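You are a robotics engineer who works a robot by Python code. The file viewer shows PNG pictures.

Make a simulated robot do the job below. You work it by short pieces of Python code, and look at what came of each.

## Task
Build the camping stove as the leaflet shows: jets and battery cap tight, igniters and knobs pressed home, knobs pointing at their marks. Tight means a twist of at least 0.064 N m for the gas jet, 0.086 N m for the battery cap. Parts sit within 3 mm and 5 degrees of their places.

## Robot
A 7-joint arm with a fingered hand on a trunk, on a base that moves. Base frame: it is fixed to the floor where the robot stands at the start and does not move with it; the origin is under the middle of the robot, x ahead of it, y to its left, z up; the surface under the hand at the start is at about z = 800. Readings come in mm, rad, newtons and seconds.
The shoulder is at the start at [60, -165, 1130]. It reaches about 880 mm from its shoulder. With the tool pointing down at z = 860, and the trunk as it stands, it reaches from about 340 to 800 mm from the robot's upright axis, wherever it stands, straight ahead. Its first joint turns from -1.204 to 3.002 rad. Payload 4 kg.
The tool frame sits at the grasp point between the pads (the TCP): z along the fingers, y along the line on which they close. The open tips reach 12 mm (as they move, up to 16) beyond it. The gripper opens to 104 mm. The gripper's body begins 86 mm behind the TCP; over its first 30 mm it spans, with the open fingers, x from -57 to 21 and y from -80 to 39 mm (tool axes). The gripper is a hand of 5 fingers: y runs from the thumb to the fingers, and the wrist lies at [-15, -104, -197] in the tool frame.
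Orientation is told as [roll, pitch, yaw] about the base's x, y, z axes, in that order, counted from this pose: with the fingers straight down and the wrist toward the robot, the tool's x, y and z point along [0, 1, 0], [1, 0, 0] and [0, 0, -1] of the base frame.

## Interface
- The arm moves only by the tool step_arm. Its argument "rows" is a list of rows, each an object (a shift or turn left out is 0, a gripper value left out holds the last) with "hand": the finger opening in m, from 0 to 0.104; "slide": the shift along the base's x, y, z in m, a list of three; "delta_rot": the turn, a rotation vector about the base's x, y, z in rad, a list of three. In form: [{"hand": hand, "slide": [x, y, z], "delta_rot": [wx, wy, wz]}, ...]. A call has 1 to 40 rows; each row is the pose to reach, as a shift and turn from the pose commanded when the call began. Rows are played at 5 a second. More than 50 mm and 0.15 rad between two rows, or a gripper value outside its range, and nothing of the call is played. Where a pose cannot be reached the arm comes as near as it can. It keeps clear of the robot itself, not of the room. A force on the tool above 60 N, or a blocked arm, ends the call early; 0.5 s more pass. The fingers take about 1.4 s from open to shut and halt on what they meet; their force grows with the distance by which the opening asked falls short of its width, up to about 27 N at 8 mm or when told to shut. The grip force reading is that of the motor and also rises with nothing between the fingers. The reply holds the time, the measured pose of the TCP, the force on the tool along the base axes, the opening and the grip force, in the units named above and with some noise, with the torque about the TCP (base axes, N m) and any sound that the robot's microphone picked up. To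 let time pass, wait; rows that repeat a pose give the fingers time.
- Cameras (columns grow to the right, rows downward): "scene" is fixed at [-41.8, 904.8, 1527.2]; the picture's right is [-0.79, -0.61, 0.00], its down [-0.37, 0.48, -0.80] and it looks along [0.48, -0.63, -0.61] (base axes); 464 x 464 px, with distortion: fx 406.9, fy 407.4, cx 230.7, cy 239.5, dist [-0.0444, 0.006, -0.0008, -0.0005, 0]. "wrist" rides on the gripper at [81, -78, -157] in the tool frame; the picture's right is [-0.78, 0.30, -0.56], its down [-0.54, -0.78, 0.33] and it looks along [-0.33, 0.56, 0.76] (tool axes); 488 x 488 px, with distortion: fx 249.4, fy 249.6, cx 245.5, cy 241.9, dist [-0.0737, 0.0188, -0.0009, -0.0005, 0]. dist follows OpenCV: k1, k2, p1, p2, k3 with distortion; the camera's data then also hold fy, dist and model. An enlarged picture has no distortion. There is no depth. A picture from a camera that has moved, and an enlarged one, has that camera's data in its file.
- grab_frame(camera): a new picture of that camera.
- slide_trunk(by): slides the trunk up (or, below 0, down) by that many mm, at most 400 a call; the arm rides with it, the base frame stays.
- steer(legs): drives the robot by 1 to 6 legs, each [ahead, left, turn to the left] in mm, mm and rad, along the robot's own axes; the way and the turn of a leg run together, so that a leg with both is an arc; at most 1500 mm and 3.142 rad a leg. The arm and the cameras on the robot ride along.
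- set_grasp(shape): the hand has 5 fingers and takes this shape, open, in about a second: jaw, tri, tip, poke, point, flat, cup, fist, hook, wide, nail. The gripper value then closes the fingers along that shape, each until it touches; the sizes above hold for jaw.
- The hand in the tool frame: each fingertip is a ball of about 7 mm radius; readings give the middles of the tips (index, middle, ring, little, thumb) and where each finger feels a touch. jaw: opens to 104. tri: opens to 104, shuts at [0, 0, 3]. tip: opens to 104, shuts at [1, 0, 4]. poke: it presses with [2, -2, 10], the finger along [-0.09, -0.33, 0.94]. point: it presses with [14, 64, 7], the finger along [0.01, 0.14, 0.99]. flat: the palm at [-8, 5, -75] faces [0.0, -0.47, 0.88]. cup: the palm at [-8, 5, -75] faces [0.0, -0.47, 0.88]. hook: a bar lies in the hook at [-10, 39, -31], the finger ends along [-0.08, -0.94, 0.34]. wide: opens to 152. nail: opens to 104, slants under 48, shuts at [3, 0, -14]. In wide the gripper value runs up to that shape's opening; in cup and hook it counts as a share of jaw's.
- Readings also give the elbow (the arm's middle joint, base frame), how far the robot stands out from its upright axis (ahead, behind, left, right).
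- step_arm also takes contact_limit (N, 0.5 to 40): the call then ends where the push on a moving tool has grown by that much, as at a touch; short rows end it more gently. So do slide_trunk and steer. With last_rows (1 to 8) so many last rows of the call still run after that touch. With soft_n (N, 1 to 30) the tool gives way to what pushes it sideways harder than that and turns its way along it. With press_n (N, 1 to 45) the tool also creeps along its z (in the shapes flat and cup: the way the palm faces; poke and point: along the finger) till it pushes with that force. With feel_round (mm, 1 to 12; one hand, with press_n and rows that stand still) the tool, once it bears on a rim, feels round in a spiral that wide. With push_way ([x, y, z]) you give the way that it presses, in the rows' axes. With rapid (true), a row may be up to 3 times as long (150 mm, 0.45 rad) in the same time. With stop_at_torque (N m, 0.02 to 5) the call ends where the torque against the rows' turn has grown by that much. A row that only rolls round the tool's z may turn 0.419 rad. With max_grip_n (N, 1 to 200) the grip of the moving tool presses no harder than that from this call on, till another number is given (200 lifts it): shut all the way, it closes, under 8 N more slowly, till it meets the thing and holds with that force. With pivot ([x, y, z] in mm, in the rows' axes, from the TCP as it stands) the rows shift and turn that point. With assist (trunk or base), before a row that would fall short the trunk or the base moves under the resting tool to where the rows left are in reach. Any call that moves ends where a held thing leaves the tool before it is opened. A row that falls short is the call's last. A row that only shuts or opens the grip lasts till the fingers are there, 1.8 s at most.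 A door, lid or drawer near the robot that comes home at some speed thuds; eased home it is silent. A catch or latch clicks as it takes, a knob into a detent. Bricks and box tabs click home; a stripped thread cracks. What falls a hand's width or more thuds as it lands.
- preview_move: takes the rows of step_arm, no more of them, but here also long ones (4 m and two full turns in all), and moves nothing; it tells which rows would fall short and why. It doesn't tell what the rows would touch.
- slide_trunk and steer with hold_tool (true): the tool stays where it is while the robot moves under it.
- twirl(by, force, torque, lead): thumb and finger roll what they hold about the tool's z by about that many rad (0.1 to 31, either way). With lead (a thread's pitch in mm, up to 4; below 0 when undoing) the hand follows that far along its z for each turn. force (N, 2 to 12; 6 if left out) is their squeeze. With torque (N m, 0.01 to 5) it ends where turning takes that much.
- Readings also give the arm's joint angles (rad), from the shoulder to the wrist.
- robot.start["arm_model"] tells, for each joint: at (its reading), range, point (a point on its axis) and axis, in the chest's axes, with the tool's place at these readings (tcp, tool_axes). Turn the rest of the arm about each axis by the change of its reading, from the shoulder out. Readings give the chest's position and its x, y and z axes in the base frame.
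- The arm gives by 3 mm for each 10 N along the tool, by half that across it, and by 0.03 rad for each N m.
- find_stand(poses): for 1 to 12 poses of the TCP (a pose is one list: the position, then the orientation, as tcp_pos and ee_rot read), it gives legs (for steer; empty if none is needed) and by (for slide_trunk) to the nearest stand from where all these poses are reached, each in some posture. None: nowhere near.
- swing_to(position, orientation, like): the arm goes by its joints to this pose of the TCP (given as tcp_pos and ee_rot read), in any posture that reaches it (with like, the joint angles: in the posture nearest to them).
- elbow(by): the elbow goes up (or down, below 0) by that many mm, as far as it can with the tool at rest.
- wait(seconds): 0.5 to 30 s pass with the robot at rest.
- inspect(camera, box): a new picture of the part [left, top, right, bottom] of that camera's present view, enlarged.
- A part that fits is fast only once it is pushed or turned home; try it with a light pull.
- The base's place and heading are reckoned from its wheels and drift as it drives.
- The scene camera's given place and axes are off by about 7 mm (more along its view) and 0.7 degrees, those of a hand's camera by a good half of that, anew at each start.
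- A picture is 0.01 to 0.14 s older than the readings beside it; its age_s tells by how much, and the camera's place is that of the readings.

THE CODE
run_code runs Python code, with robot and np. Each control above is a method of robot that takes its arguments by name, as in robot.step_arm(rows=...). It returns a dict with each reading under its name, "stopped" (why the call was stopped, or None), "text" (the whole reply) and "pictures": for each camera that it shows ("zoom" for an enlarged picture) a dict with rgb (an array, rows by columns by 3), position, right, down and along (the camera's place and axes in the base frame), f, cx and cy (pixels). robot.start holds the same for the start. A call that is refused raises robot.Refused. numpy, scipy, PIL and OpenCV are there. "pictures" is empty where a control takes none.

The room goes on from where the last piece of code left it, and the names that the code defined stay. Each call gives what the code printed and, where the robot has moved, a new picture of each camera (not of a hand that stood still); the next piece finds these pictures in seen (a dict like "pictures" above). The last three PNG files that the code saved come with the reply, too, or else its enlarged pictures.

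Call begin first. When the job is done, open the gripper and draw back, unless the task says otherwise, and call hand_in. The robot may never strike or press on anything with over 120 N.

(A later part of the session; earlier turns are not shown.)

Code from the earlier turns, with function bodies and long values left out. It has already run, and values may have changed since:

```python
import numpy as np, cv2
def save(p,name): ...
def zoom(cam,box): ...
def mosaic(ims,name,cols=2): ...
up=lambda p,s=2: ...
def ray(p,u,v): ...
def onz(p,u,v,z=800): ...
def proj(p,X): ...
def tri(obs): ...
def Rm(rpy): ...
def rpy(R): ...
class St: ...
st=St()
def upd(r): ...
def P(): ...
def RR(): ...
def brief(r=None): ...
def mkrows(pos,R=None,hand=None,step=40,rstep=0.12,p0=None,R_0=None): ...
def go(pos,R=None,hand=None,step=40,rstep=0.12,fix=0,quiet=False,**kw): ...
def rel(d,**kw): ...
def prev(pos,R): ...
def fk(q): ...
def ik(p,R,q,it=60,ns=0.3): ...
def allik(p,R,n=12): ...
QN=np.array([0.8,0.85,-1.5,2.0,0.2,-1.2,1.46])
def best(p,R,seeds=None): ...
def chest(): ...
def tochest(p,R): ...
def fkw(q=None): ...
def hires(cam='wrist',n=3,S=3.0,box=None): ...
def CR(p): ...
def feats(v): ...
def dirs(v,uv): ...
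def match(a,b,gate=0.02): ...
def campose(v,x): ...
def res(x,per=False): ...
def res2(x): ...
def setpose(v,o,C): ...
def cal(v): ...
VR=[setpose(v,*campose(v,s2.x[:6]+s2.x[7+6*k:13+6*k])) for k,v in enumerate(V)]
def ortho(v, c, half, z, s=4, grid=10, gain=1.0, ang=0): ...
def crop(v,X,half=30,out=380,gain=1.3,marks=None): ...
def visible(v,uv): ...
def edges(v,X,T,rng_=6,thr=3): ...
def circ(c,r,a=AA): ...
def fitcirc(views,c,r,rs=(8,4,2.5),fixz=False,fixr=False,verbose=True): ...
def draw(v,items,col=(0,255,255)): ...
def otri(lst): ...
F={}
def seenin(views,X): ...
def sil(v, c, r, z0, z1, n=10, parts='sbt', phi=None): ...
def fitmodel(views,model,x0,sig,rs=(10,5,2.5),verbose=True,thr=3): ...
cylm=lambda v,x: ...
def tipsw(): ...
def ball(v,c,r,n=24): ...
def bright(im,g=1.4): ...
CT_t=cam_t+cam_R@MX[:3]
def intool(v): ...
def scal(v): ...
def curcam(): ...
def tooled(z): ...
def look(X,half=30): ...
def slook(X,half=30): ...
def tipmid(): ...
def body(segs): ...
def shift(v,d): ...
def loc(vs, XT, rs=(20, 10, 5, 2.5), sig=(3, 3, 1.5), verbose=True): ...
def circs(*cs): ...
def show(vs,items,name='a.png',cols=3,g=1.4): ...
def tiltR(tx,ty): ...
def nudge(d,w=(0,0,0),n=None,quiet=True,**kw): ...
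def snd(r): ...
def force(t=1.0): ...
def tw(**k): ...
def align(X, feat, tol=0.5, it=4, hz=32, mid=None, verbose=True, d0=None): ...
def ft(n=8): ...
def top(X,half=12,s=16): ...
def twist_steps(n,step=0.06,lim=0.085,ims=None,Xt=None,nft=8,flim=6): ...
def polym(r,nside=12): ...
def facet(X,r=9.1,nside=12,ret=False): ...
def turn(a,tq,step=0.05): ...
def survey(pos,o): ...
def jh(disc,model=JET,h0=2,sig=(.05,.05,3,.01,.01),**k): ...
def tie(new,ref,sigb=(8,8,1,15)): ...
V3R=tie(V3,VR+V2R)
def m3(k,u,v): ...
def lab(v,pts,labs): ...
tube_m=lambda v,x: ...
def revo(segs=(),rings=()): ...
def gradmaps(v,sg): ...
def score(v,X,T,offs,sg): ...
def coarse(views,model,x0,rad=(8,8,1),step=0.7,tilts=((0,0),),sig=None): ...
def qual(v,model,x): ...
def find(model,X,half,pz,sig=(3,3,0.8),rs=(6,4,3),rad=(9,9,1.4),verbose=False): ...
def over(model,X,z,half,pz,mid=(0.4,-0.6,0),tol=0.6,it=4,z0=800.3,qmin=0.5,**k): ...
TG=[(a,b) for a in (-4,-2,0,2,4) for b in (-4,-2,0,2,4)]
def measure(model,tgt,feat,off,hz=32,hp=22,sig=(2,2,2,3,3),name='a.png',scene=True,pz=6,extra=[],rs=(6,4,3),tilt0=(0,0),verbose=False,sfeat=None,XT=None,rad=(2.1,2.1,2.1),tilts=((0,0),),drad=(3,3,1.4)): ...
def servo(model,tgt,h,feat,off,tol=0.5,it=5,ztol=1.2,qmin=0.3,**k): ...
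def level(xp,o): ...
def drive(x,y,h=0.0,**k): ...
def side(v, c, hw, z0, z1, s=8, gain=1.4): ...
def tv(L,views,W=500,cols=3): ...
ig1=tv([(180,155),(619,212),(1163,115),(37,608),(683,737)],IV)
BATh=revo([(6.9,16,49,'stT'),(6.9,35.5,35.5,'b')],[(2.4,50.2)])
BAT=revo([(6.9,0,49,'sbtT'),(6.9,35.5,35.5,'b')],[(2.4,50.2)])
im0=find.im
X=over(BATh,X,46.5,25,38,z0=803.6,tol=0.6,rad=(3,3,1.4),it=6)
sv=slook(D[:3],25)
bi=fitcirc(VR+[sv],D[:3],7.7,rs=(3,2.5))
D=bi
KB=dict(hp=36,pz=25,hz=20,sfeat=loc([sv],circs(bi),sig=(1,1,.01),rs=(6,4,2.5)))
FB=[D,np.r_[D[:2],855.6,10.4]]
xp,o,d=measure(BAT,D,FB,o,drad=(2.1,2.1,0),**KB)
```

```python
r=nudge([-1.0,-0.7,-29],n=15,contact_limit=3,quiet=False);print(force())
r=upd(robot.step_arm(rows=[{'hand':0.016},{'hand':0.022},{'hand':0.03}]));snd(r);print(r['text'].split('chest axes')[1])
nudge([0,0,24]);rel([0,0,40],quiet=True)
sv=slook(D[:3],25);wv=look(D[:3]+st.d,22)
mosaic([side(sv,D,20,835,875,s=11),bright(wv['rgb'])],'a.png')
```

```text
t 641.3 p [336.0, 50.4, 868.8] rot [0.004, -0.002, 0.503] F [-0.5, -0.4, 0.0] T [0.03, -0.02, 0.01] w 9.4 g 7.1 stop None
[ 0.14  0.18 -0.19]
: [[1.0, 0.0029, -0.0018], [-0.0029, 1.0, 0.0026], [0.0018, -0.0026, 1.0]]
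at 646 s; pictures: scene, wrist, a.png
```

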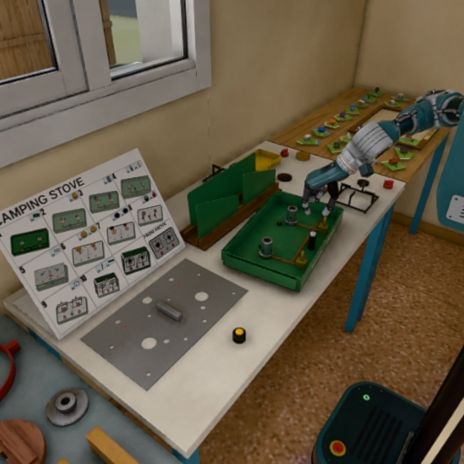

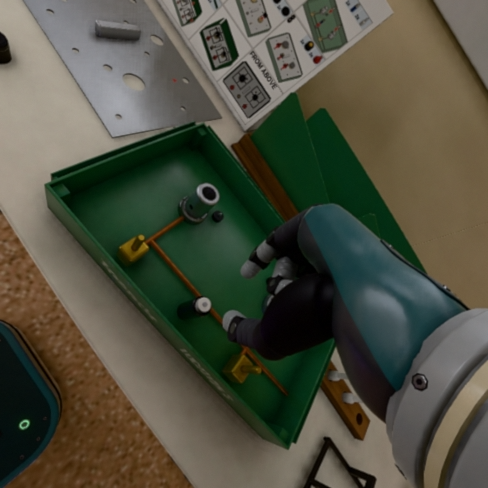

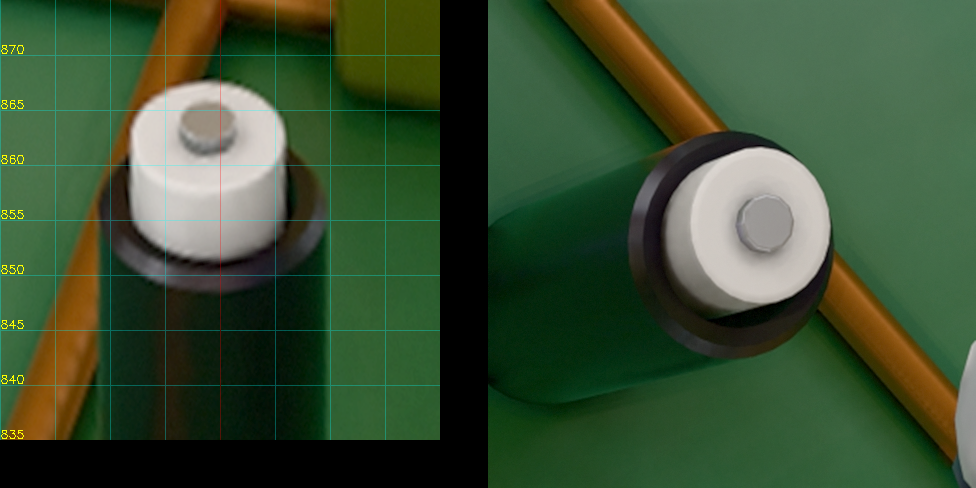

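```python
IGNh=revo([(7.0,14,25.5,'s'),(3.8,31,46,'stT'),(0.8,50,54,'st'),(7.0,25.5,25.5,'b')])
IGN=revo([(7.0,0.3,25.5,'sb'),(3.8,31,46,'s'),(3.8,46,46,'T'),(0.8,50,54,'st')])
def pick_ign(xy,yaw=0.0):
    upd(robot.step_arm(rows=[{'hand':0.028}]))
    go([xy[0],xy[1],925],[0,0,yaw],quiet=True);go([xy[0],xy[1],885],[0,0,yaw],fix=1,quiet=True)
    X=find(IGNh,[xy[0],xy[1],804.5],25,36,rad=(7,7,1.4));print(X,find.q);im0=find.im
    X=over(IGNh,X,66,25,36,z0=804.8,tol=1,rad=(3,3,1.4),qmin=0.4);X=over(IGNh,X,38.5,25,36,z0=804.8,tol=0.5,rad=(2.1,2.1,0.7),it=7,qmin=0.4)
    im1=find.im
    upd(robot.step_arm(rows=[{'hand':0.016}]));r=upd(robot.step_arm(rows=[{'hand':0.0}]*2,max_grip_n=6));force(1);print(st.r.get('touch'),st.r['gripper_force'],st.r['width'],st.r['mean force'])
    mosaic([im0,im1,bright(look(P()+[0,0,-5],30)['rgb'])],'b.png',3)
    nudge([0,0,24],n=6,quiet=False);rel([0,0,70],quiet=True)
pick_ign(ig1[0]+[-1,0,0])
D=F['sockR']
go([D[0],D[1],935],[0,0,-0.2],quiet=True)
go([D[0],D[1],885],[0,0,-0.2],fix=1)
sv=slook(D[:3],20);print(loc([sv],circs(D),sig=(1,1,.01),rs=(6,4,2.5)))
mosaic([draw(dict(sv,rgb=bright(sv['rgb'])),[D]),bright(look(P()+[0,0,-40],50)['rgb'],1.8),bright(slook(P()+[0,0,-30],50)['rgb'])],'a.png',3)
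```

```text
[ 465.83 -165.31  805.63] 0.7571428571428571
  part [ 465.13 -164.38  807.54] q 0.79 e [ -2.57   0.52 -12.16]
  part [ 464.98 -163.54  806.75] q 0.71 e [ 0.89 -0.24 -0.25]
  part [ 465.03 -163.38  806.83] q 0.69 e [  0.83  -0.08 -27.78]
  part [ 463.48 -162.02  808.5 ] q 0.76 e [-3.42  0.18  4.4 ]
  part [ 464.92 -163.69  807.26] q 0.72 e [ 0.92 -1.68 -1.24]
  part [ 464.79 -163.59  806.89] q 0.73 e [ 0.49  0.31 -1.21]
  part [ 464.09 -163.21  806.7 ] q 0.71 e [-0.91  0.09 -0.  ]
  part [ 463.6  -162.83  808.4 ] q 0.81 e [-0.7   0.97  2.79]
  part [ 464.33 -164.57  806.33] q 0.74 e [ 0.73 -1.17 -3.07]
[[-1.2, 2.5, 4.1], None, None, None, [-2.3, -4.1, 2.6]] 3.5 1.3 [-0.16, 0.02, 0.53]
t 664.7 p [464.3, -164.6, 869.2] rot [0.007, 0.003, 0.002] F [0.6, 0.1, -0.1] T [0.04, 0.04, -0.03] w 0.7 g 4.2 stop stopped in row 6: the held thing left the tool; the commanded pose is now the measured one
t 668.7 p [469.8, 7.8, 885.3] rot [-0.003, -0.004, -0.199] F [1.0, 0.0, 0.2] T [0.03, 0.03, -0.01] w 0.0 g 5.9 stop None
[0.59 0.12 0.  ] n 45 med 0.04
[0.59 0.12 0.  ]
at 669 s; pictures: scene, wrist, b.png, a.png
```

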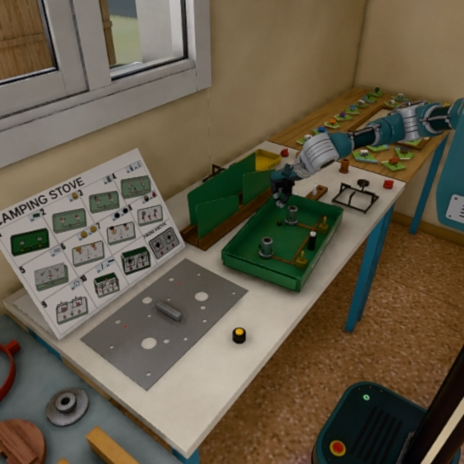

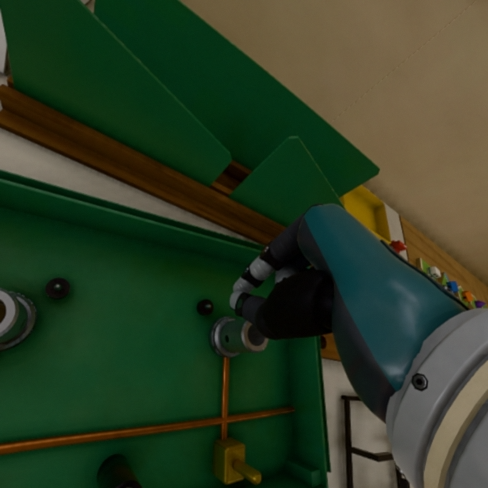

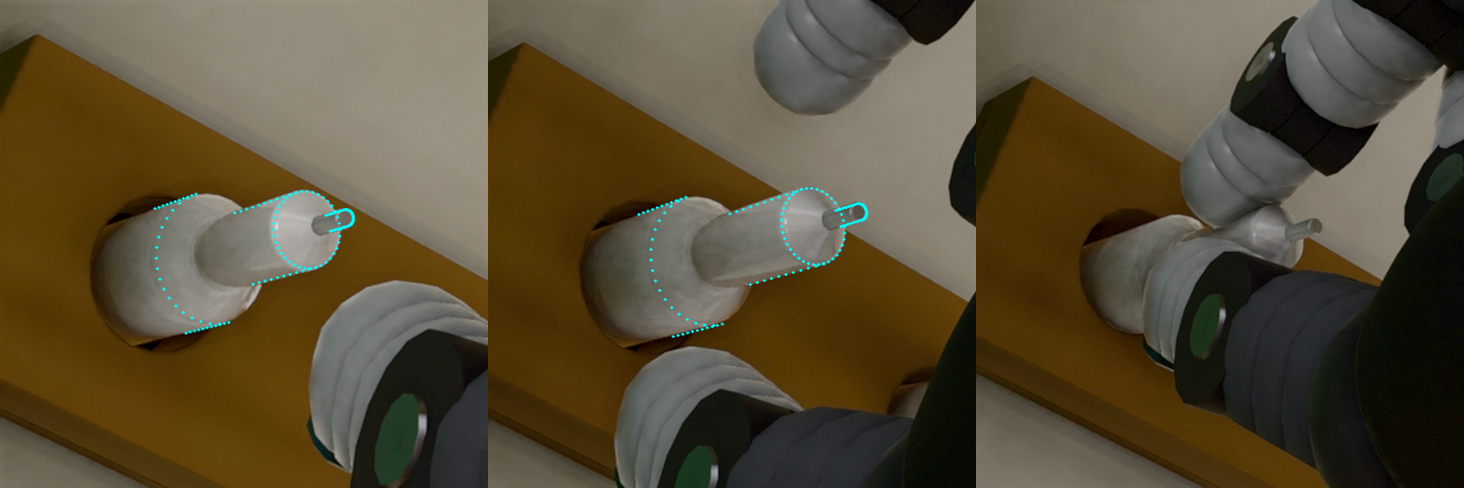

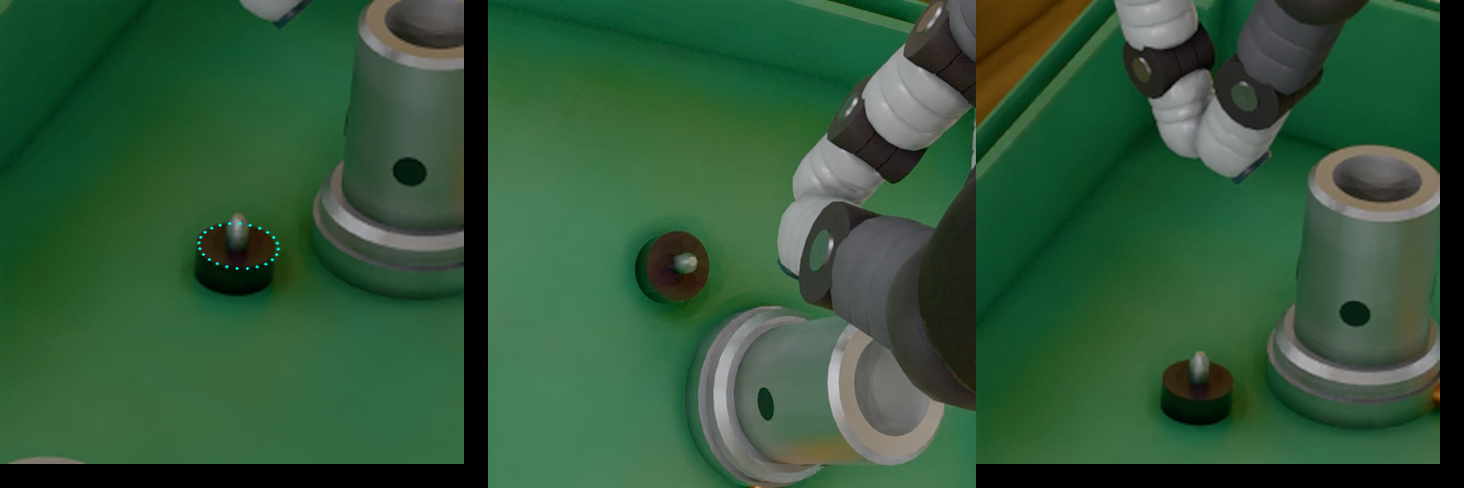

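```python
rel([0,0,70],quiet=True);upd(robot.step_arm(rows=[{'hand':0.03}]))
go([480,-200,950],[0,0,0.0],fix=1);upd(robot.wait(seconds=0.5))
mosaic([bright(look([470,-190,815],90)['rgb']),bright(slook([470,-190,825],80)['rgb'])],'a.png',2)
```

```text
t 673.1 p [481.3, -199.9, 949.2] rot [0.002, -0.001, -0.002] F [0.3, 0.3, 0.5] T [0.03, 0.0, 0.01] w 29.9 g 0.0 stop None
at 674 s; pictures: scene, wrist, a.png
```

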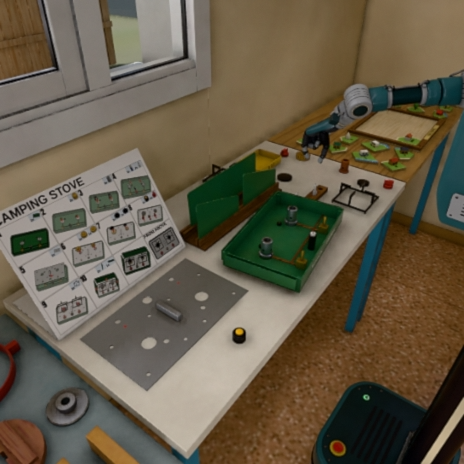

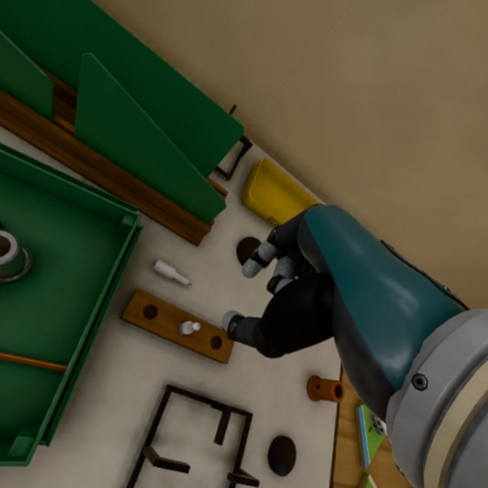

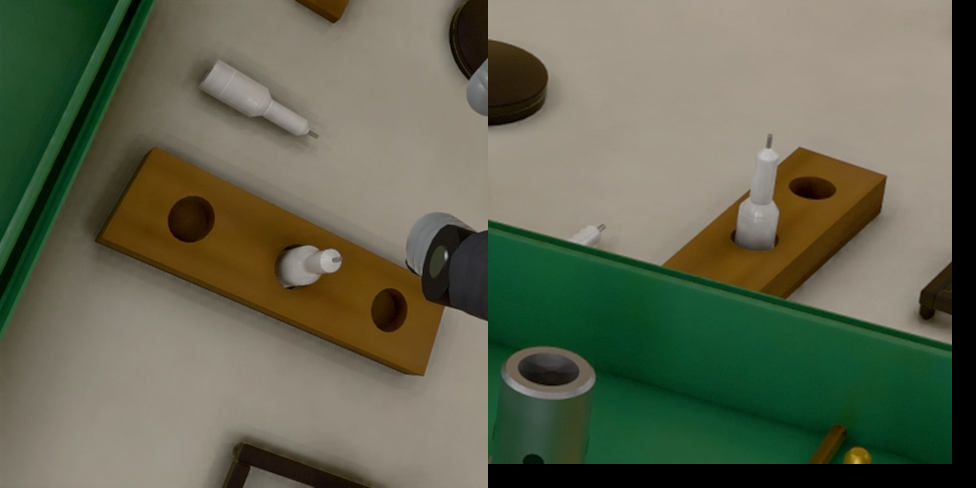

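```python
wv=look([525,-175,807],38);Hh=tooled(hires());
im=ortho(wv,[525,-175],(22,40),807,s=18,grid=5,gain=1.3)
save({'rgb':im},'a.png')
save({'rgb':ortho(Hh,[480,-200],(130,130),816.5,s=4,grid=20,gain=1.4)},'b.png')
```

```text
at 674 s; pictures: a.png, b.png
```

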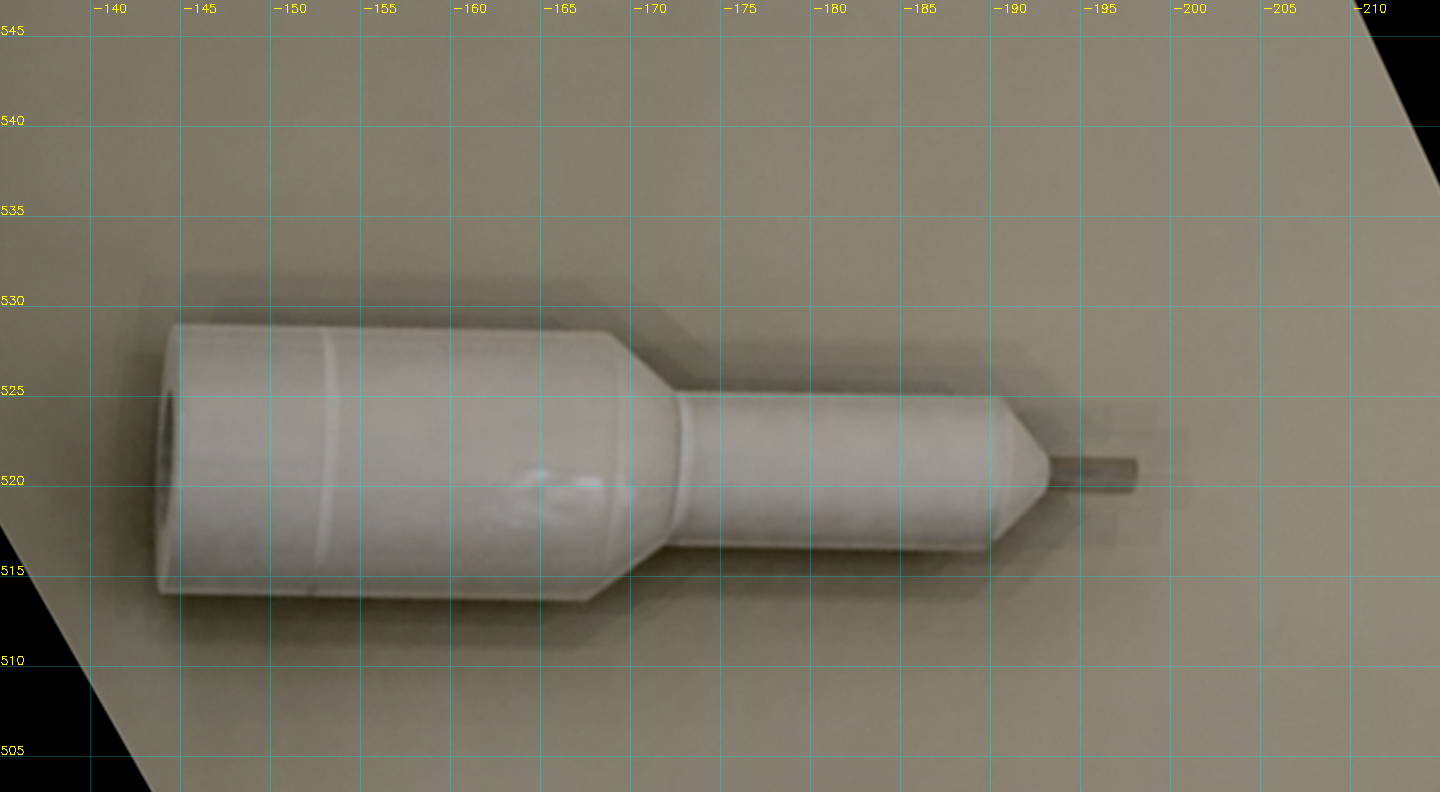

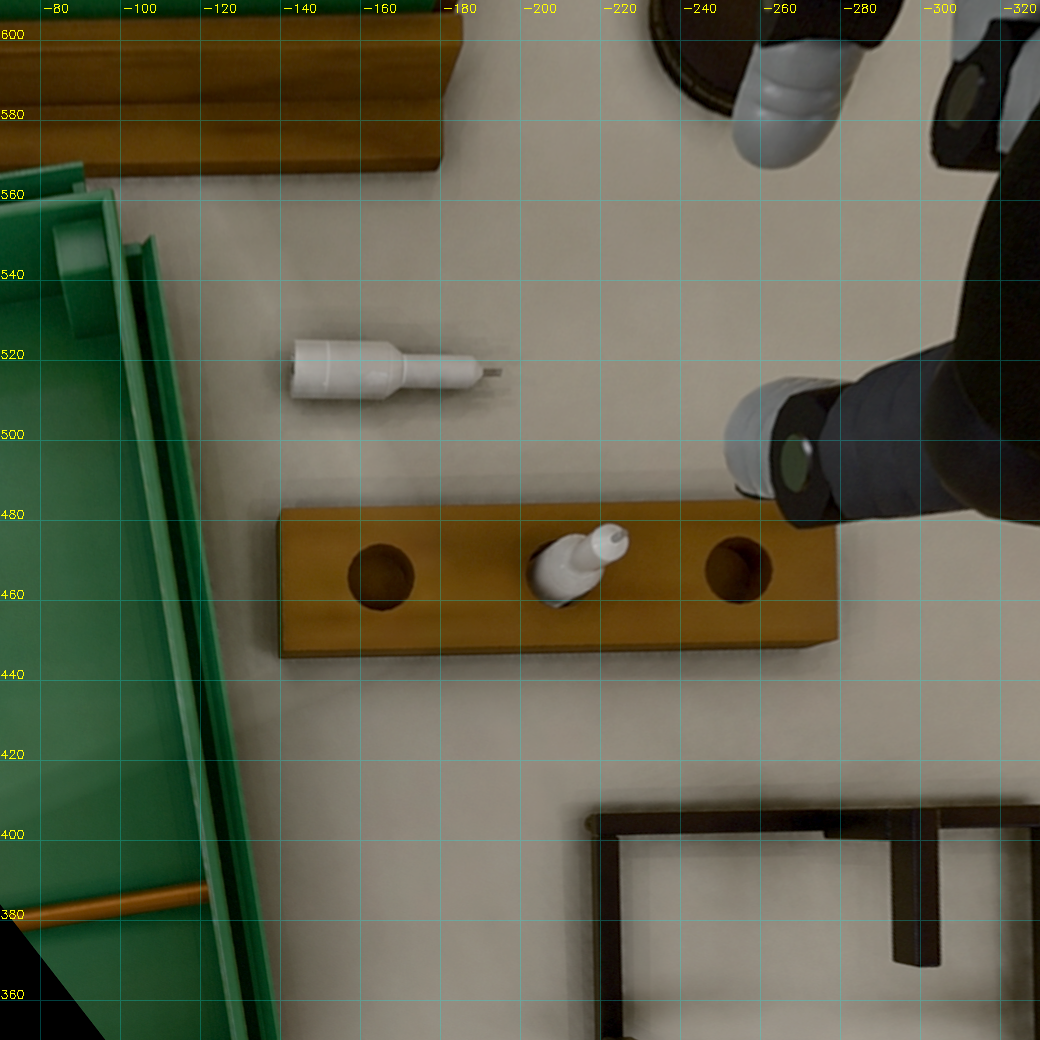

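```python
IGNh=revo([(7.0,14,24,'s'),(4.0,30,46,'s'),(4.0,46,46,'T'),(0.9,49.5,54,'st')],[(0.9,54)])
IGN=revo([(7.0,0.2,24,'sb'),(4.0,30,46,'s'),(4.0,46,46,'T'),(0.9,49.5,54,'st')],[(0.9,54)])
vv=[VR[0],VR[8],V3R[4],slook([467,-209,830],35)]
xi2=fitmodel(vv,IGNh,[467,-209.3,804],[2,2,2],rs=(4,3,2.5))
def stereo(model,Xw,half,pz,d0,rad=(3,3,2.1)):
    # a part at rest with a known world place: where is it for the hand?
    upd(robot.wait(seconds=0.5));v=look(np.array(Xw[:3])+d0+[0,0,pz],half)
    x=coarse([v],model,np.r_[np.array(Xw[:3])+d0],rad);return v,x
upd(robot.step_arm(rows=[{'hand':0.026}]))
go([466.5,-209.5,880],[0,0,0.0],fix=1,quiet=True)
FIX=dict(sig=(3,3,0.01),rad=(3,3,0))
X=over(IGNh,[466.5,-209.5,804],66,25,36,z0=804,tol=1,qmin=0.4,**FIX)
X=over(IGNh,X,32,25,36,z0=804,tol=1,qmin=0.35,**FIX)
r=nudge([0,0,-12],n=12,contact_limit=2.5,quiet=False);print(force(),P(),st.r.get('touch'))
zt_=P()[2]-11.2
X=find(IGNh,np.r_[X[:2],zt_-12.5],25,36,**FIX);print(X,find.q,RR().T@(X-P()))
mosaic([find.im,bright(slook(P(),35)['rgb'])],'a.png')
```

```text
[ 467.02 -209.13  804.37] n 527 med 0.45
  part [ 465.89 -210.24  804.  ] q 0.92 e [ -1.41  -1.54 -11.9 ]
  part [ 467.29 -209.79  804.  ] q 0.87 e [-0.81  0.31 -0.2 ]
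  part [ 467.28 -209.76  804.  ] q 0.89 e [ -0.82   0.44 -34.3 ]
  part [ 466.25 -210.18  804.  ] q 0.93 e [-1.35  0.72  1.7 ]
  part [ 467.37 -209.45  804.  ] q 0.93 e [ 0.27  0.05 -1.6 ]
  part [ 466.29 -210.07  804.  ] q 0.91 e [ 0.49 -0.67 -0.7 ]
t 685.7 p [467.9, -210.4, 826.7] rot [0.0, -0.001, -0.001] F [0.2, -0.5, 1.4] T [0.0, 0.03, 0.06] w 25.9 g 0.1 stop stopped in row 12: the force on the tool changed by as much as was asked; the commanded pose now lies on the row's line, as far along as the tool got
[ 0.34 -0.16  1.81] [ 466.9 -210.7  825.8] [None, None, None, None, [-0.2, -18.8, 9.4]]
[ 467.79 -210.72  802.1 ] 0.9121621621621622 [-0.02  0.87 23.4 ]
at 687 s; pictures: scene, wrist, a.png
```

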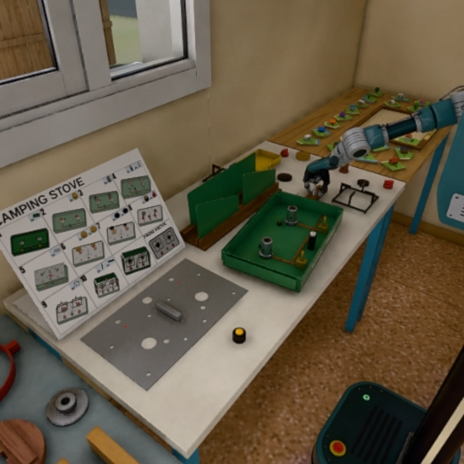

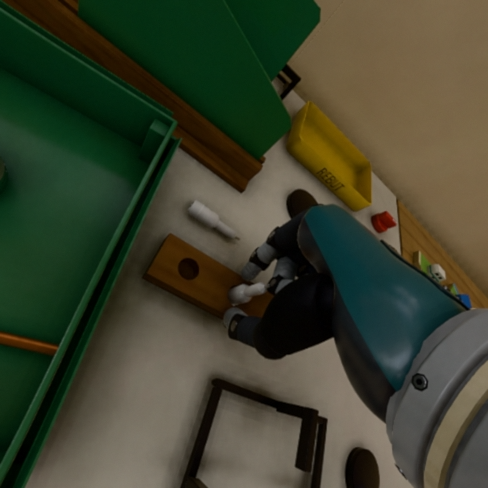

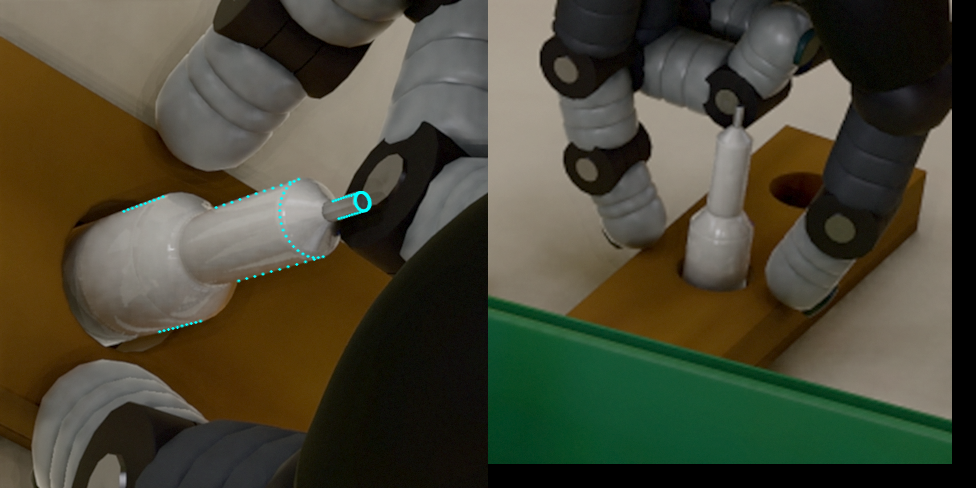

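```python
nudge([0.3,0.4,2.6],n=2)
X=find(IGNh,np.r_[X[:2],803.7],25,36,**FIX);print(X,find.q,RR().T@(X-P()))
e=RR().T@(X-P())-[0.4,-0.6,24]
if abs(e[0])>0.8 or abs(e[1])>1.2 or abs(e[2])>1: nudge(RR()@e);X=find(IGNh,np.r_[X[:2],803.7],25,36,**FIX);print(X,find.q,RR().T@(X-P()))
upd(robot.step_arm(rows=[{'hand':0.02}]));r=upd(robot.step_arm(rows=[{'hand':0.0}]*2,max_grip_n=7));force(1.5);print(st.r.get('touch'),st.r['gripper_force'],st.r['width'],st.r['mean force'])
im0=bright(look(P(),30)['rgb'])
nudge([0,0,6],n=3,quiet=False);force(1.5);print(st.r.get('touch'),st.r['gripper_force'],st.r['width'],st.r['mean force'])
mosaic([im0,bright(look(P(),30)['rgb']),bright(slook(P(),35)['rgb'])],'a.png',3)
```

```text
t 688.6 p [467.4, -211.1, 827.8] rot [0.0, -0.001, -0.001] F [0.0, -0.2, 0.9] T [0.01, -0.02, 0.0] w 23.6 g 0.1 stop stopped in row 2: the held thing left the tool; the commanded pose is now the measured one
[ 466.49 -209.6   803.7 ] 0.9256756756756757 [ 1.5  -0.84 24.1 ]
[ 466.77 -208.8   803.7 ] 0.918918918918919 [ 1.   -0.65 23.2 ]
[[1.5, 5.5, 3.2], None, None, None, [2.1, -14.7, 9.2]] 4.6 15.5 [-2.7, 0.17, 2.61]
t 694.6 p [466.7, -209.6, 834.5] rot [0.0, -0.001, -0.001] F [0.5, -0.1, -0.2] T [0.01, -0.01, 0.03] w 12.9 g 6.9 stop None
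[[-0.6, 7.7, 3.1], None, None, None, [1.2, -7.3, 3.1]] 7.6 12.6 [0.01, 0.03, -0.05]
at 696 s; pictures: scene, wrist, a.png
```

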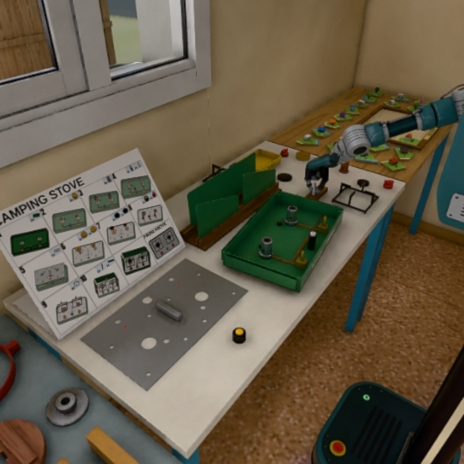

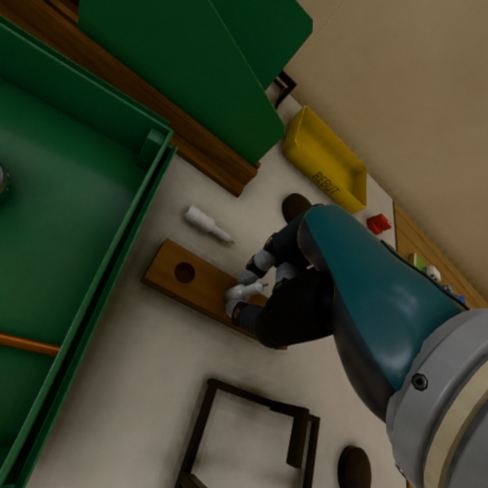

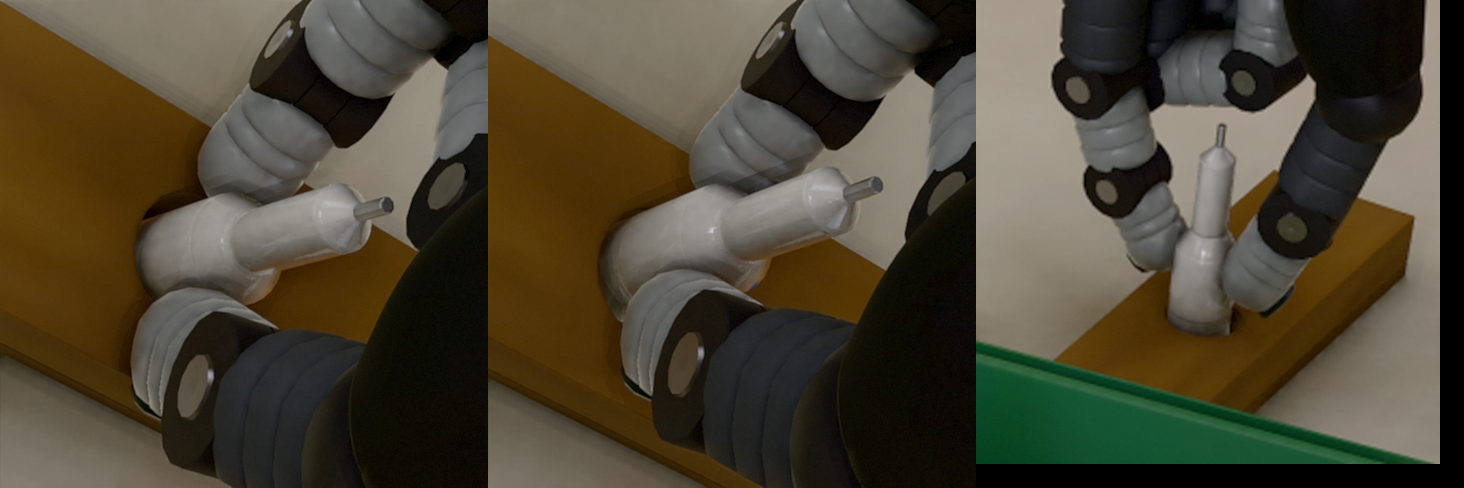

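```python
class Halt(Exception): pass
def chk(r=None,touch=True):
    r=r or st.r
    if r['stopped']: raise Halt(r['stopped'])
    if touch and (not r.get('touch') or r['touch'][4] is None): raise Halt('no touch')
    return r
chk(nudge([0,0,18],n=6));chk(rel([0,0,60],step=20))
D=F['sockR']
chk(go([D[0],D[1],915],[0,0,-0.25],quiet=True,step=25))
chk(go([D[0],D[1],866],[0,0,-0.25],fix=1,step=15))
FS=[np.r_[D[:2],816.5,7.93],np.r_[D[:2],823.8,0.7]]
def sockXT(D,v):
    a,t=circ([D[0],D[1],816.5],7.93);b,u=sil(v,D[:2],7.93,809,816.5,n=6,parts='b');c,w=sil(v,D[:2],2.1,817,821,n=5,parts='s')
    return np.vstack([a,b,c]),np.vstack([t,u,w])
KI=dict(hp=36,pz=26,hz=17,sfeat=[.59,.12,0])
st.d=np.array([0,-1,-1.])
xp,o,d=measure(IGN,D,None,[0.3,0.2,22.5],rad=(4,4,3),tilts=TG,drad=(6,6,0),XT=sockXT(D,curcam()),**KI)
```

```text
t 698.8 p [466.4, -209.8, 911.4] rot [-0.002, -0.001, -0.001] F [-0.2, 1.1, 0.1] T [0.0, 0.02, 0.01] w 13.2 g 6.8 stop None
    ['touch: [[1.0, 6.3, 3.9], -, -, -, [-0.5, -8.0, 3.7]]']
t 702.9 p [471.2, 7.1, 865.0] rot [-0.004, -0.003, -0.249] F [0.4, -0.1, 0.3] T [-0.03, 0.0, 0.0] w 13.2 g 7.5 stop None
    ['touch: [[1.2, 6.3, 2.7], -, -, -, [-0.2, -7.1, 3.4]]']
  part - target [ 1.07  0.67 24.76] tilt [1.6  0.25] in tool [ 0.99 -0.95 23.86] d [ 0.    0.34 -0.03] F [-0.39, -0.01, -0.42] q [0.86 0.87 0.85]
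at 703 s; pictures: scene, wrist, a.png
```

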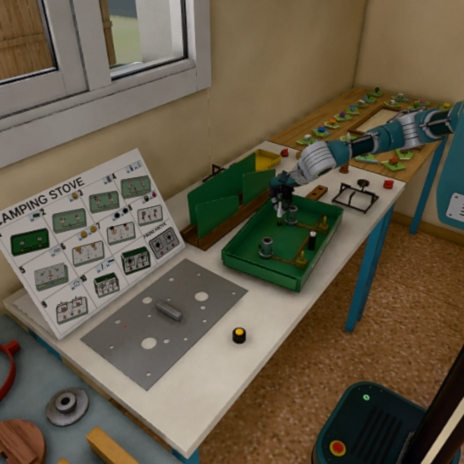

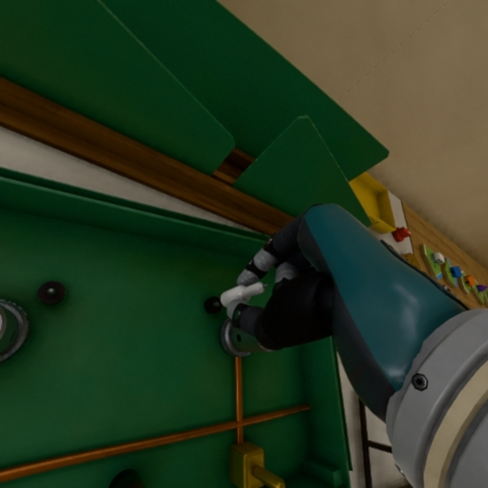

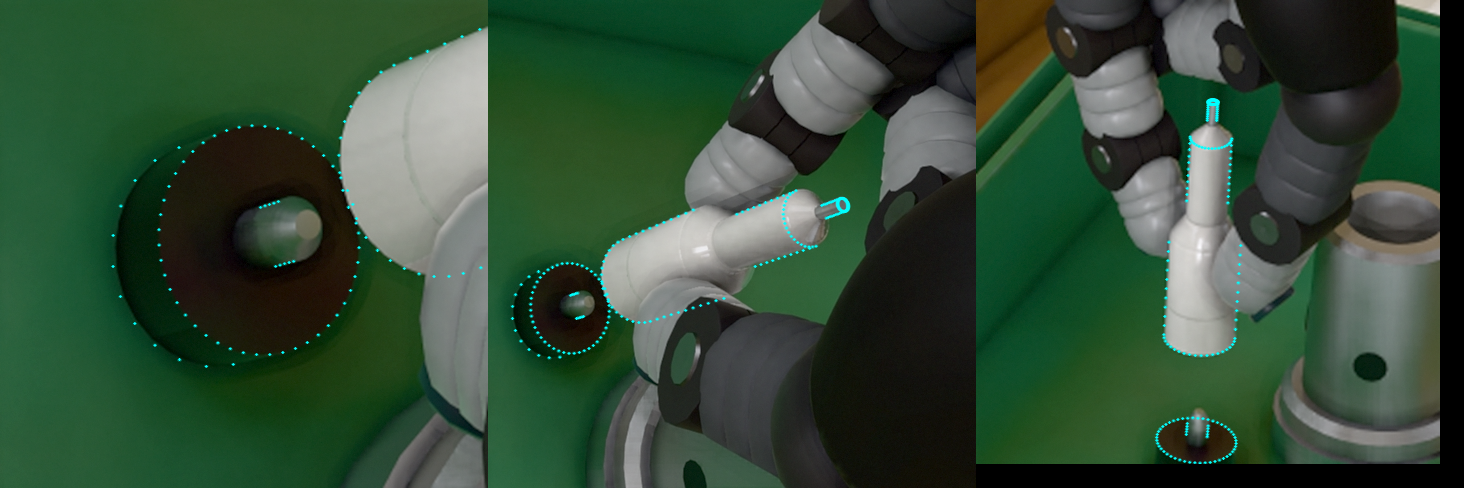

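```python
level(xp*np.array([1,1,1,.7,.7]),o)
XS=sockXT(D,curcam())
xp,o=servo(IGN,D,16,None,o,tol=1,drad=(2.1,2.1,0),XT=XS,**KI)
xp,o=servo(IGN,D,10,None,o,tol=0.6,drad=(2.1,2.1,0),XT=XS,**KI)
r=nudge([0,0,-11],n=11,contact_limit=4,quiet=False)
xp,o,d=measure(IGN,D,None,o,drad=(2.1,2.1,0),XT=XS,**KI);print(st.r.get('touch'))
```

```text
part - target [ 1.05  1.21 24.52] tilt [ 0.44 -0.37] in tool [ 0.83 -0.79 24.22] d [-1.45 -0.77 -0.75] F [-0.19, -0.34, 0.15] q [0.83 0.88 0.88]
  part - target [ 0.95 -0.05 15.93] tilt [ 0.5  -0.45] in tool [ 0.77 -0.73 24.41] d [-0.61 -0.59 -0.04] F [-0.17, -0.03, 0.08] q [0.69 0.89 0.85]
  part - target [ 0.93  0.03 16.05] tilt [ 0.46 -0.36] in tool [ 0.88 -0.86 24.11] d [-0.69 -0.52  0.14] F [-0.23, 0.31, -0.28] q [0.69 0.87 0.86]
  part - target [-0.24  0.36 11.16] tilt [ 0.33 -0.1 ] in tool [ 1.25 -1.2  23.24] d [-1.28 -0.62 -1.41] F [-0.19, -0.03, -0.03] q [0.47 0.89 0.89]
t 710.7 p [468.5, 5.3, 838.6] rot [0.01, -0.022, -0.249] F [-0.8, -1.1, 3.1] T [0.02, -0.01, 0.0] w 13.2 g 7.1 stop None
   SOUND heard snap
  part - target [ 0.06  0.01 -0.15] tilt [-0.04  0.15] in tool [ 0.81 -0.99 23.16] d [-1.46 -0.46 -0.81] F [-0.64, -0.27, 3.07] q [0.5  0.9  0.93]
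[[0.8, 5.9, 3.1], None, None, None, [-0.2, -8.3, 3.2]]
at 711 s; pictures: scene, wrist, a.png
```

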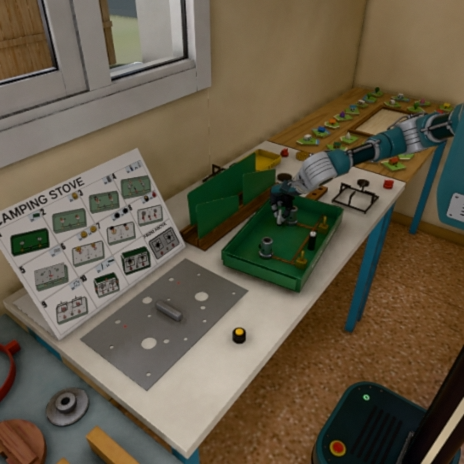

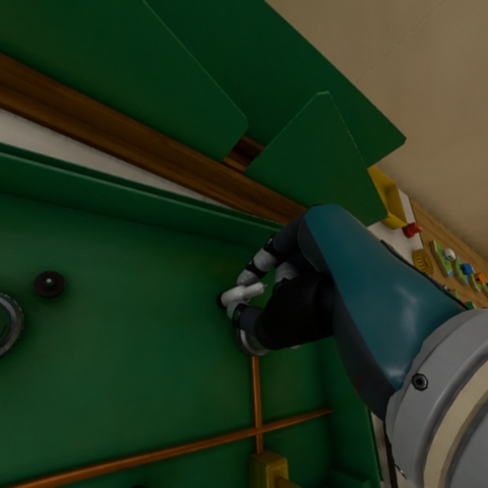

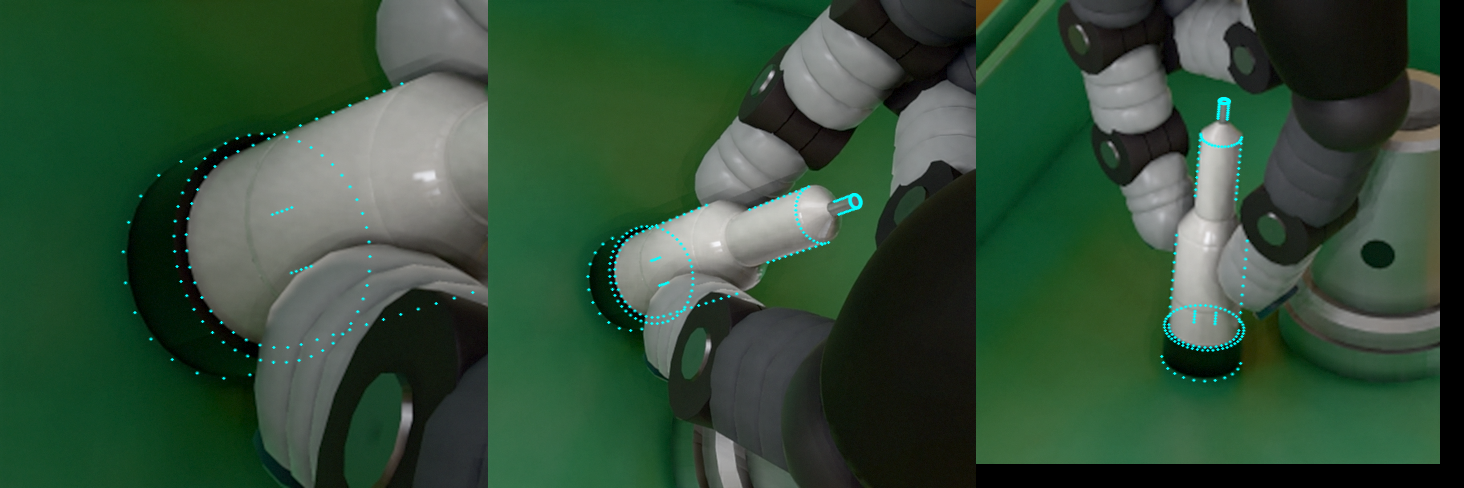

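```python
nudge([0,0,-1.5],n=2);print(force())
for i in range(6):
    nudge([0,0,0.9],n=1);f=force(0.6);print(f,P())
    if f[2]<-1.0: break
xp,o,d=measure(IGN,D,None,o,drad=(2.1,2.1,0),XT=XS,**KI)
nudge([0,0,-1.5],n=2);print(force())
upd(robot.step_arm(rows=[{'hand':0.016},{'hand':0.026}]));nudge([0,0,48],n=8);rel([0,0,50],quiet=True)
sv=shift(slook(D[:3]+[0,0,25],36),[-.59,-.12,0]);x=fitmodel([sv],IGN,D[:3],[.05,.05,2],rs=(6,4,3));print(x-D[:3])
show([sv],[IGN(sv,x)[0]],'b.png')
```

```text
[-1.02 -0.32  5.  ]
[-1.02 -0.29  3.87] [468.4   5.4 838.4]
[ 0.82 -0.38  3.7 ] [468.1   5.4 838.5]
[0.06 0.23 1.85] [468.2   5.1 838.7]
[-0.4   0.14  1.44] [468.2   5.2 838.7]
[-0.53  0.6  -2.65] [469.9   4.9 840.8]
  part - target [-0.36  1.61  0.92] tilt [ 0.08 -0.17] in tool [ 1.02 -1.08 24.68] d [ 0.73 -2.32 -1.31] F [-0.52, 0.59, -2.62] q [0.36 0.89 0.49]
[ 1.62 -0.53  1.3 ]
[469.33   6.93 816.36] n 162 med 0.27
[-0.07 -0.04 -0.14]
at 726 s; pictures: scene, wrist, a.png, b.png
```

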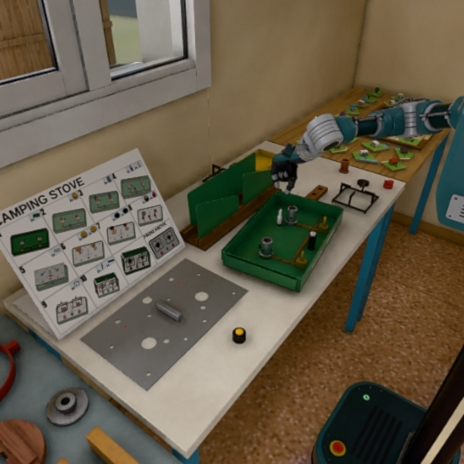

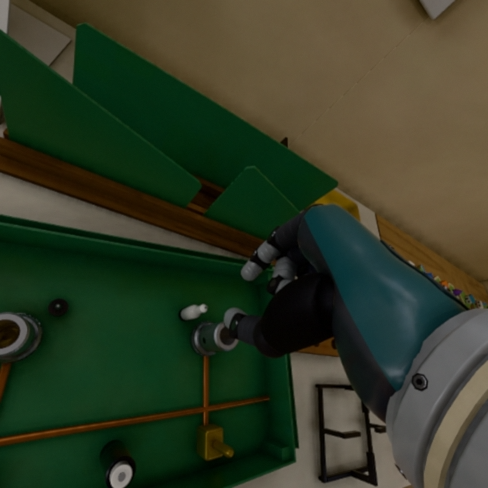

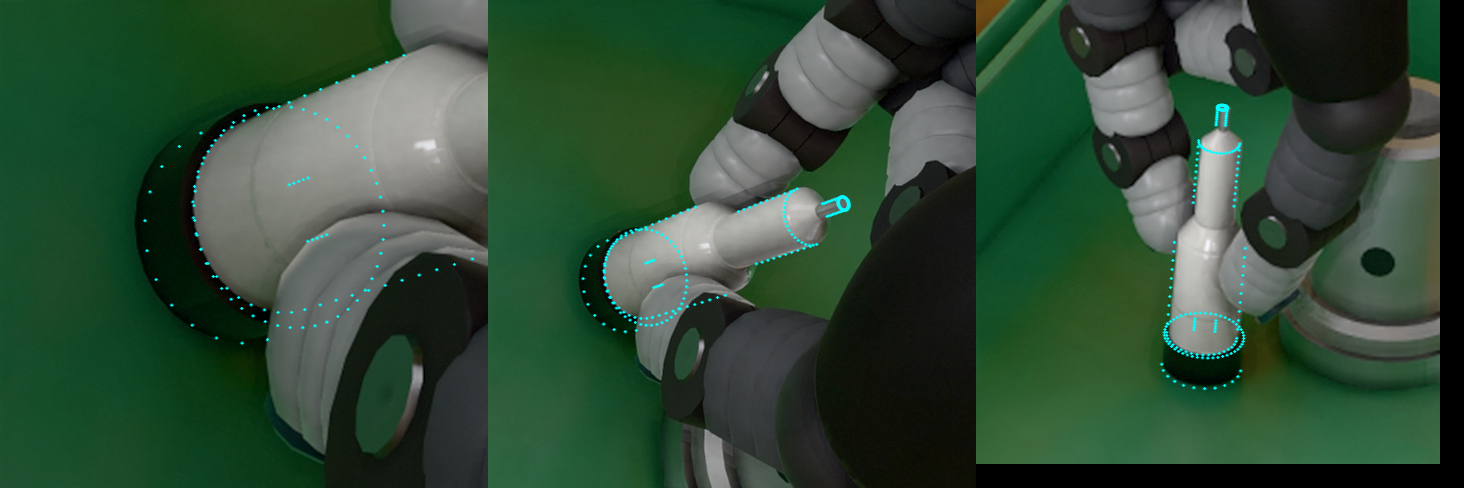

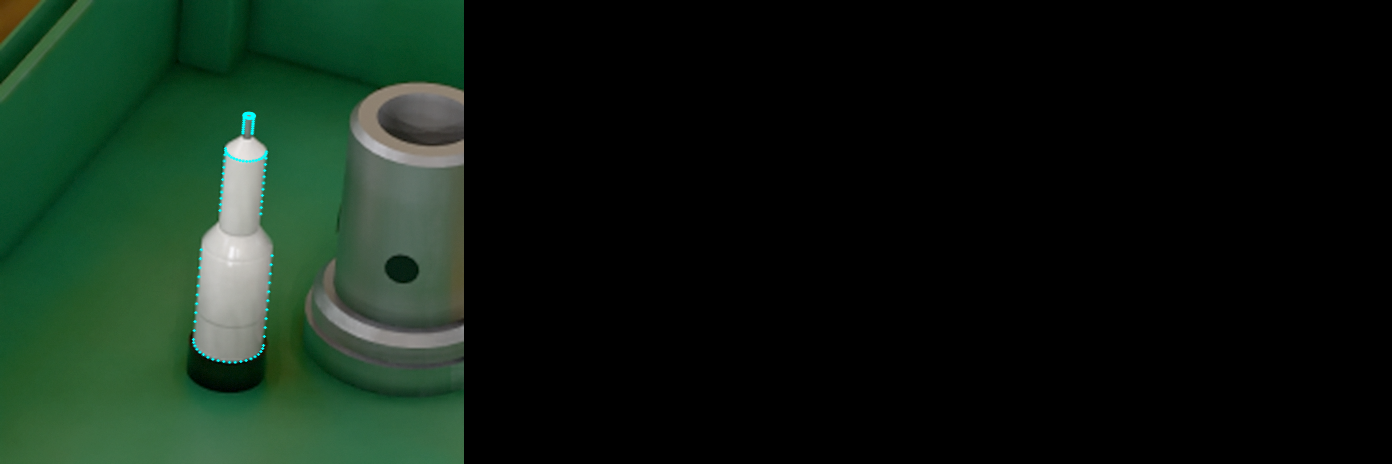

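```python
def lying(v,x):
    a=np.radians(x[3]);u=np.array([np.sin(a),-np.cos(a),0]);R=np.array([np.cross([0,0,1.],u),[0,0,1.],u]).T
    if np.linalg.det(R)<0: R[:,0]*=-1
    lv={'position':R.T@(v['position']-x[:3])}
    XT=[sil(lv,[0,0],r,z0,z1,parts=p) for r,z0,z1,p in [(7,0,24,'s'),(7,0,24,'s'),(4,29,46,'s'),(0.9,49.5,54,'s'),(7,0,0,'b')]]
    X=[a for a,b in XT];T=[b for a,b in XT]
    for (r0,z0,r1,z1) in ((7,24,4,28),(4,46,0.9,49)):
        A=sil(lv,[0,0],r0,z0,z0,n=1,parts='s')[0];B=sil(lv,[0,0],r1,z1,z1,n=1,parts='s')[0]
        for s in (.2,.4,.6,.8): X.append(A+(B-A)*s);T.append((B-A)/np.linalg.norm(B-A,axis=1)[:,None])
    return np.vstack(X)@R.T+x[:3],np.vstack(T)@R.T
q_now=np.array(st.r['joint angles'])
for p,o_ in [([521,-166,811],[0.785,0,0]),([521,-166,900],[0.785,0,0]),([467,-230,950],[0,0,0.5]),([467,-254,828],[-0.785,0,0.9]),([467,-254,828],[-0.785,0,1.1]),([467,-209,828],[-0.785,0,1.3]),([467,-209,900],[-0.785,0,1.1])]:
    q,m,el=best(*tochest(p,Rm(o_)),seeds=[QN,q_now]);print(p,o_,q,m,None if el is None else el+chest()[0],Rm(o_)@CT_t+p)
upd(robot.step_arm(rows=[{'hand':0.026}]))
go([521,-150,950],[0,0,0],quiet=True)
print(prev([521,-180,870],[0.785,0,0]))
go([521,-175,870],[0.785,0,0],fix=1,step=20)
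X=find(lying,[521.5,-144.3,807,-1],45,0,sig=(3,3,0.01,3),rad=(5,5,0));print(X,find.q)
mosaic([find.im,bright(slook([520,-200,860],120)['rgb'])],'a.png')
```

```text
[521, -166, 811] [0.785, 0, 0] [ 0.43  0.87 -0.64  1.16  2.01 -0.69 -0.29] 0.8511034093021057 [ 114.23 -315.71 1050.1 ] [ 445.22 -219.17  985.75]
[521, -166, 900] [0.785, 0, 0] [ 0.55  1.08 -0.79  1.4   2.03 -0.63 -0.06] 0.8338442118801046 [ 107.55 -355.76 1110.38] [ 445.22 -219.17 1074.75]
[467, -230, 950] [0, 0, 0.5] [ 1.    1.36 -1.21  1.75  1.53 -0.75 -0.17] 0.7655145077970467 [  81.98 -391.79 1209.05] [ 359.31 -190.94 1111.2 ]
[467, -254, 828] [-0.785, 0, 0.9] [ 0.75  1.3  -1.48  1.78 -0.33 -0.37  0.73] 0.7303558569146533 [  79.29 -385.88 1172.76] [ 283.04 -204.76  881.31]
[467, -254, 828] [-0.785, 0, 1.1] [ 0.66  1.33 -1.36  1.71 -0.61 -0.11  0.88] 0.8035965907374234 [  68.85 -388.46 1174.13] [ 276.93 -242.29  881.31]
[467, -209, 828] [-0.785, 0, 1.3] [ 0.64  1.29 -1.32  1.71 -0.59  0.04  0.74] 0.8048498925986165 [  75.18 -384.63 1164.1 ] [ 278.39 -235.28  881.31]
[467, -209, 900] [-0.785, 0, 1.1] [ 0.97  1.4  -1.55  1.95  0.16 -0.27  0.2 ] 0.5617753039452094 [  67.35 -394.75 1207.61] [ 276.93 -197.29  953.31]
every row is in reach
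fingertips at the last pose, as now bent (base frame): [[542.0, -179.0, 868.0], [518.0, -221.0, 898.0], [515.0, -237.0, 891.0], [514.0, -249.0, 888.0], [501.0, -178.0, 868.0]]
t 730.6 p [520.4, -174.1, 868.0] rot [0.783, 0.003, -0.002] F [-0.1, -0.2, 0.2] T [-0.01, 0.01, -0.01] w 28.2 g 0.0 stop None
[ 521.71 -142.89  807.     -0.96] 0.31896551724137934
at 731 s; pictures: scene, wrist, a.png
```

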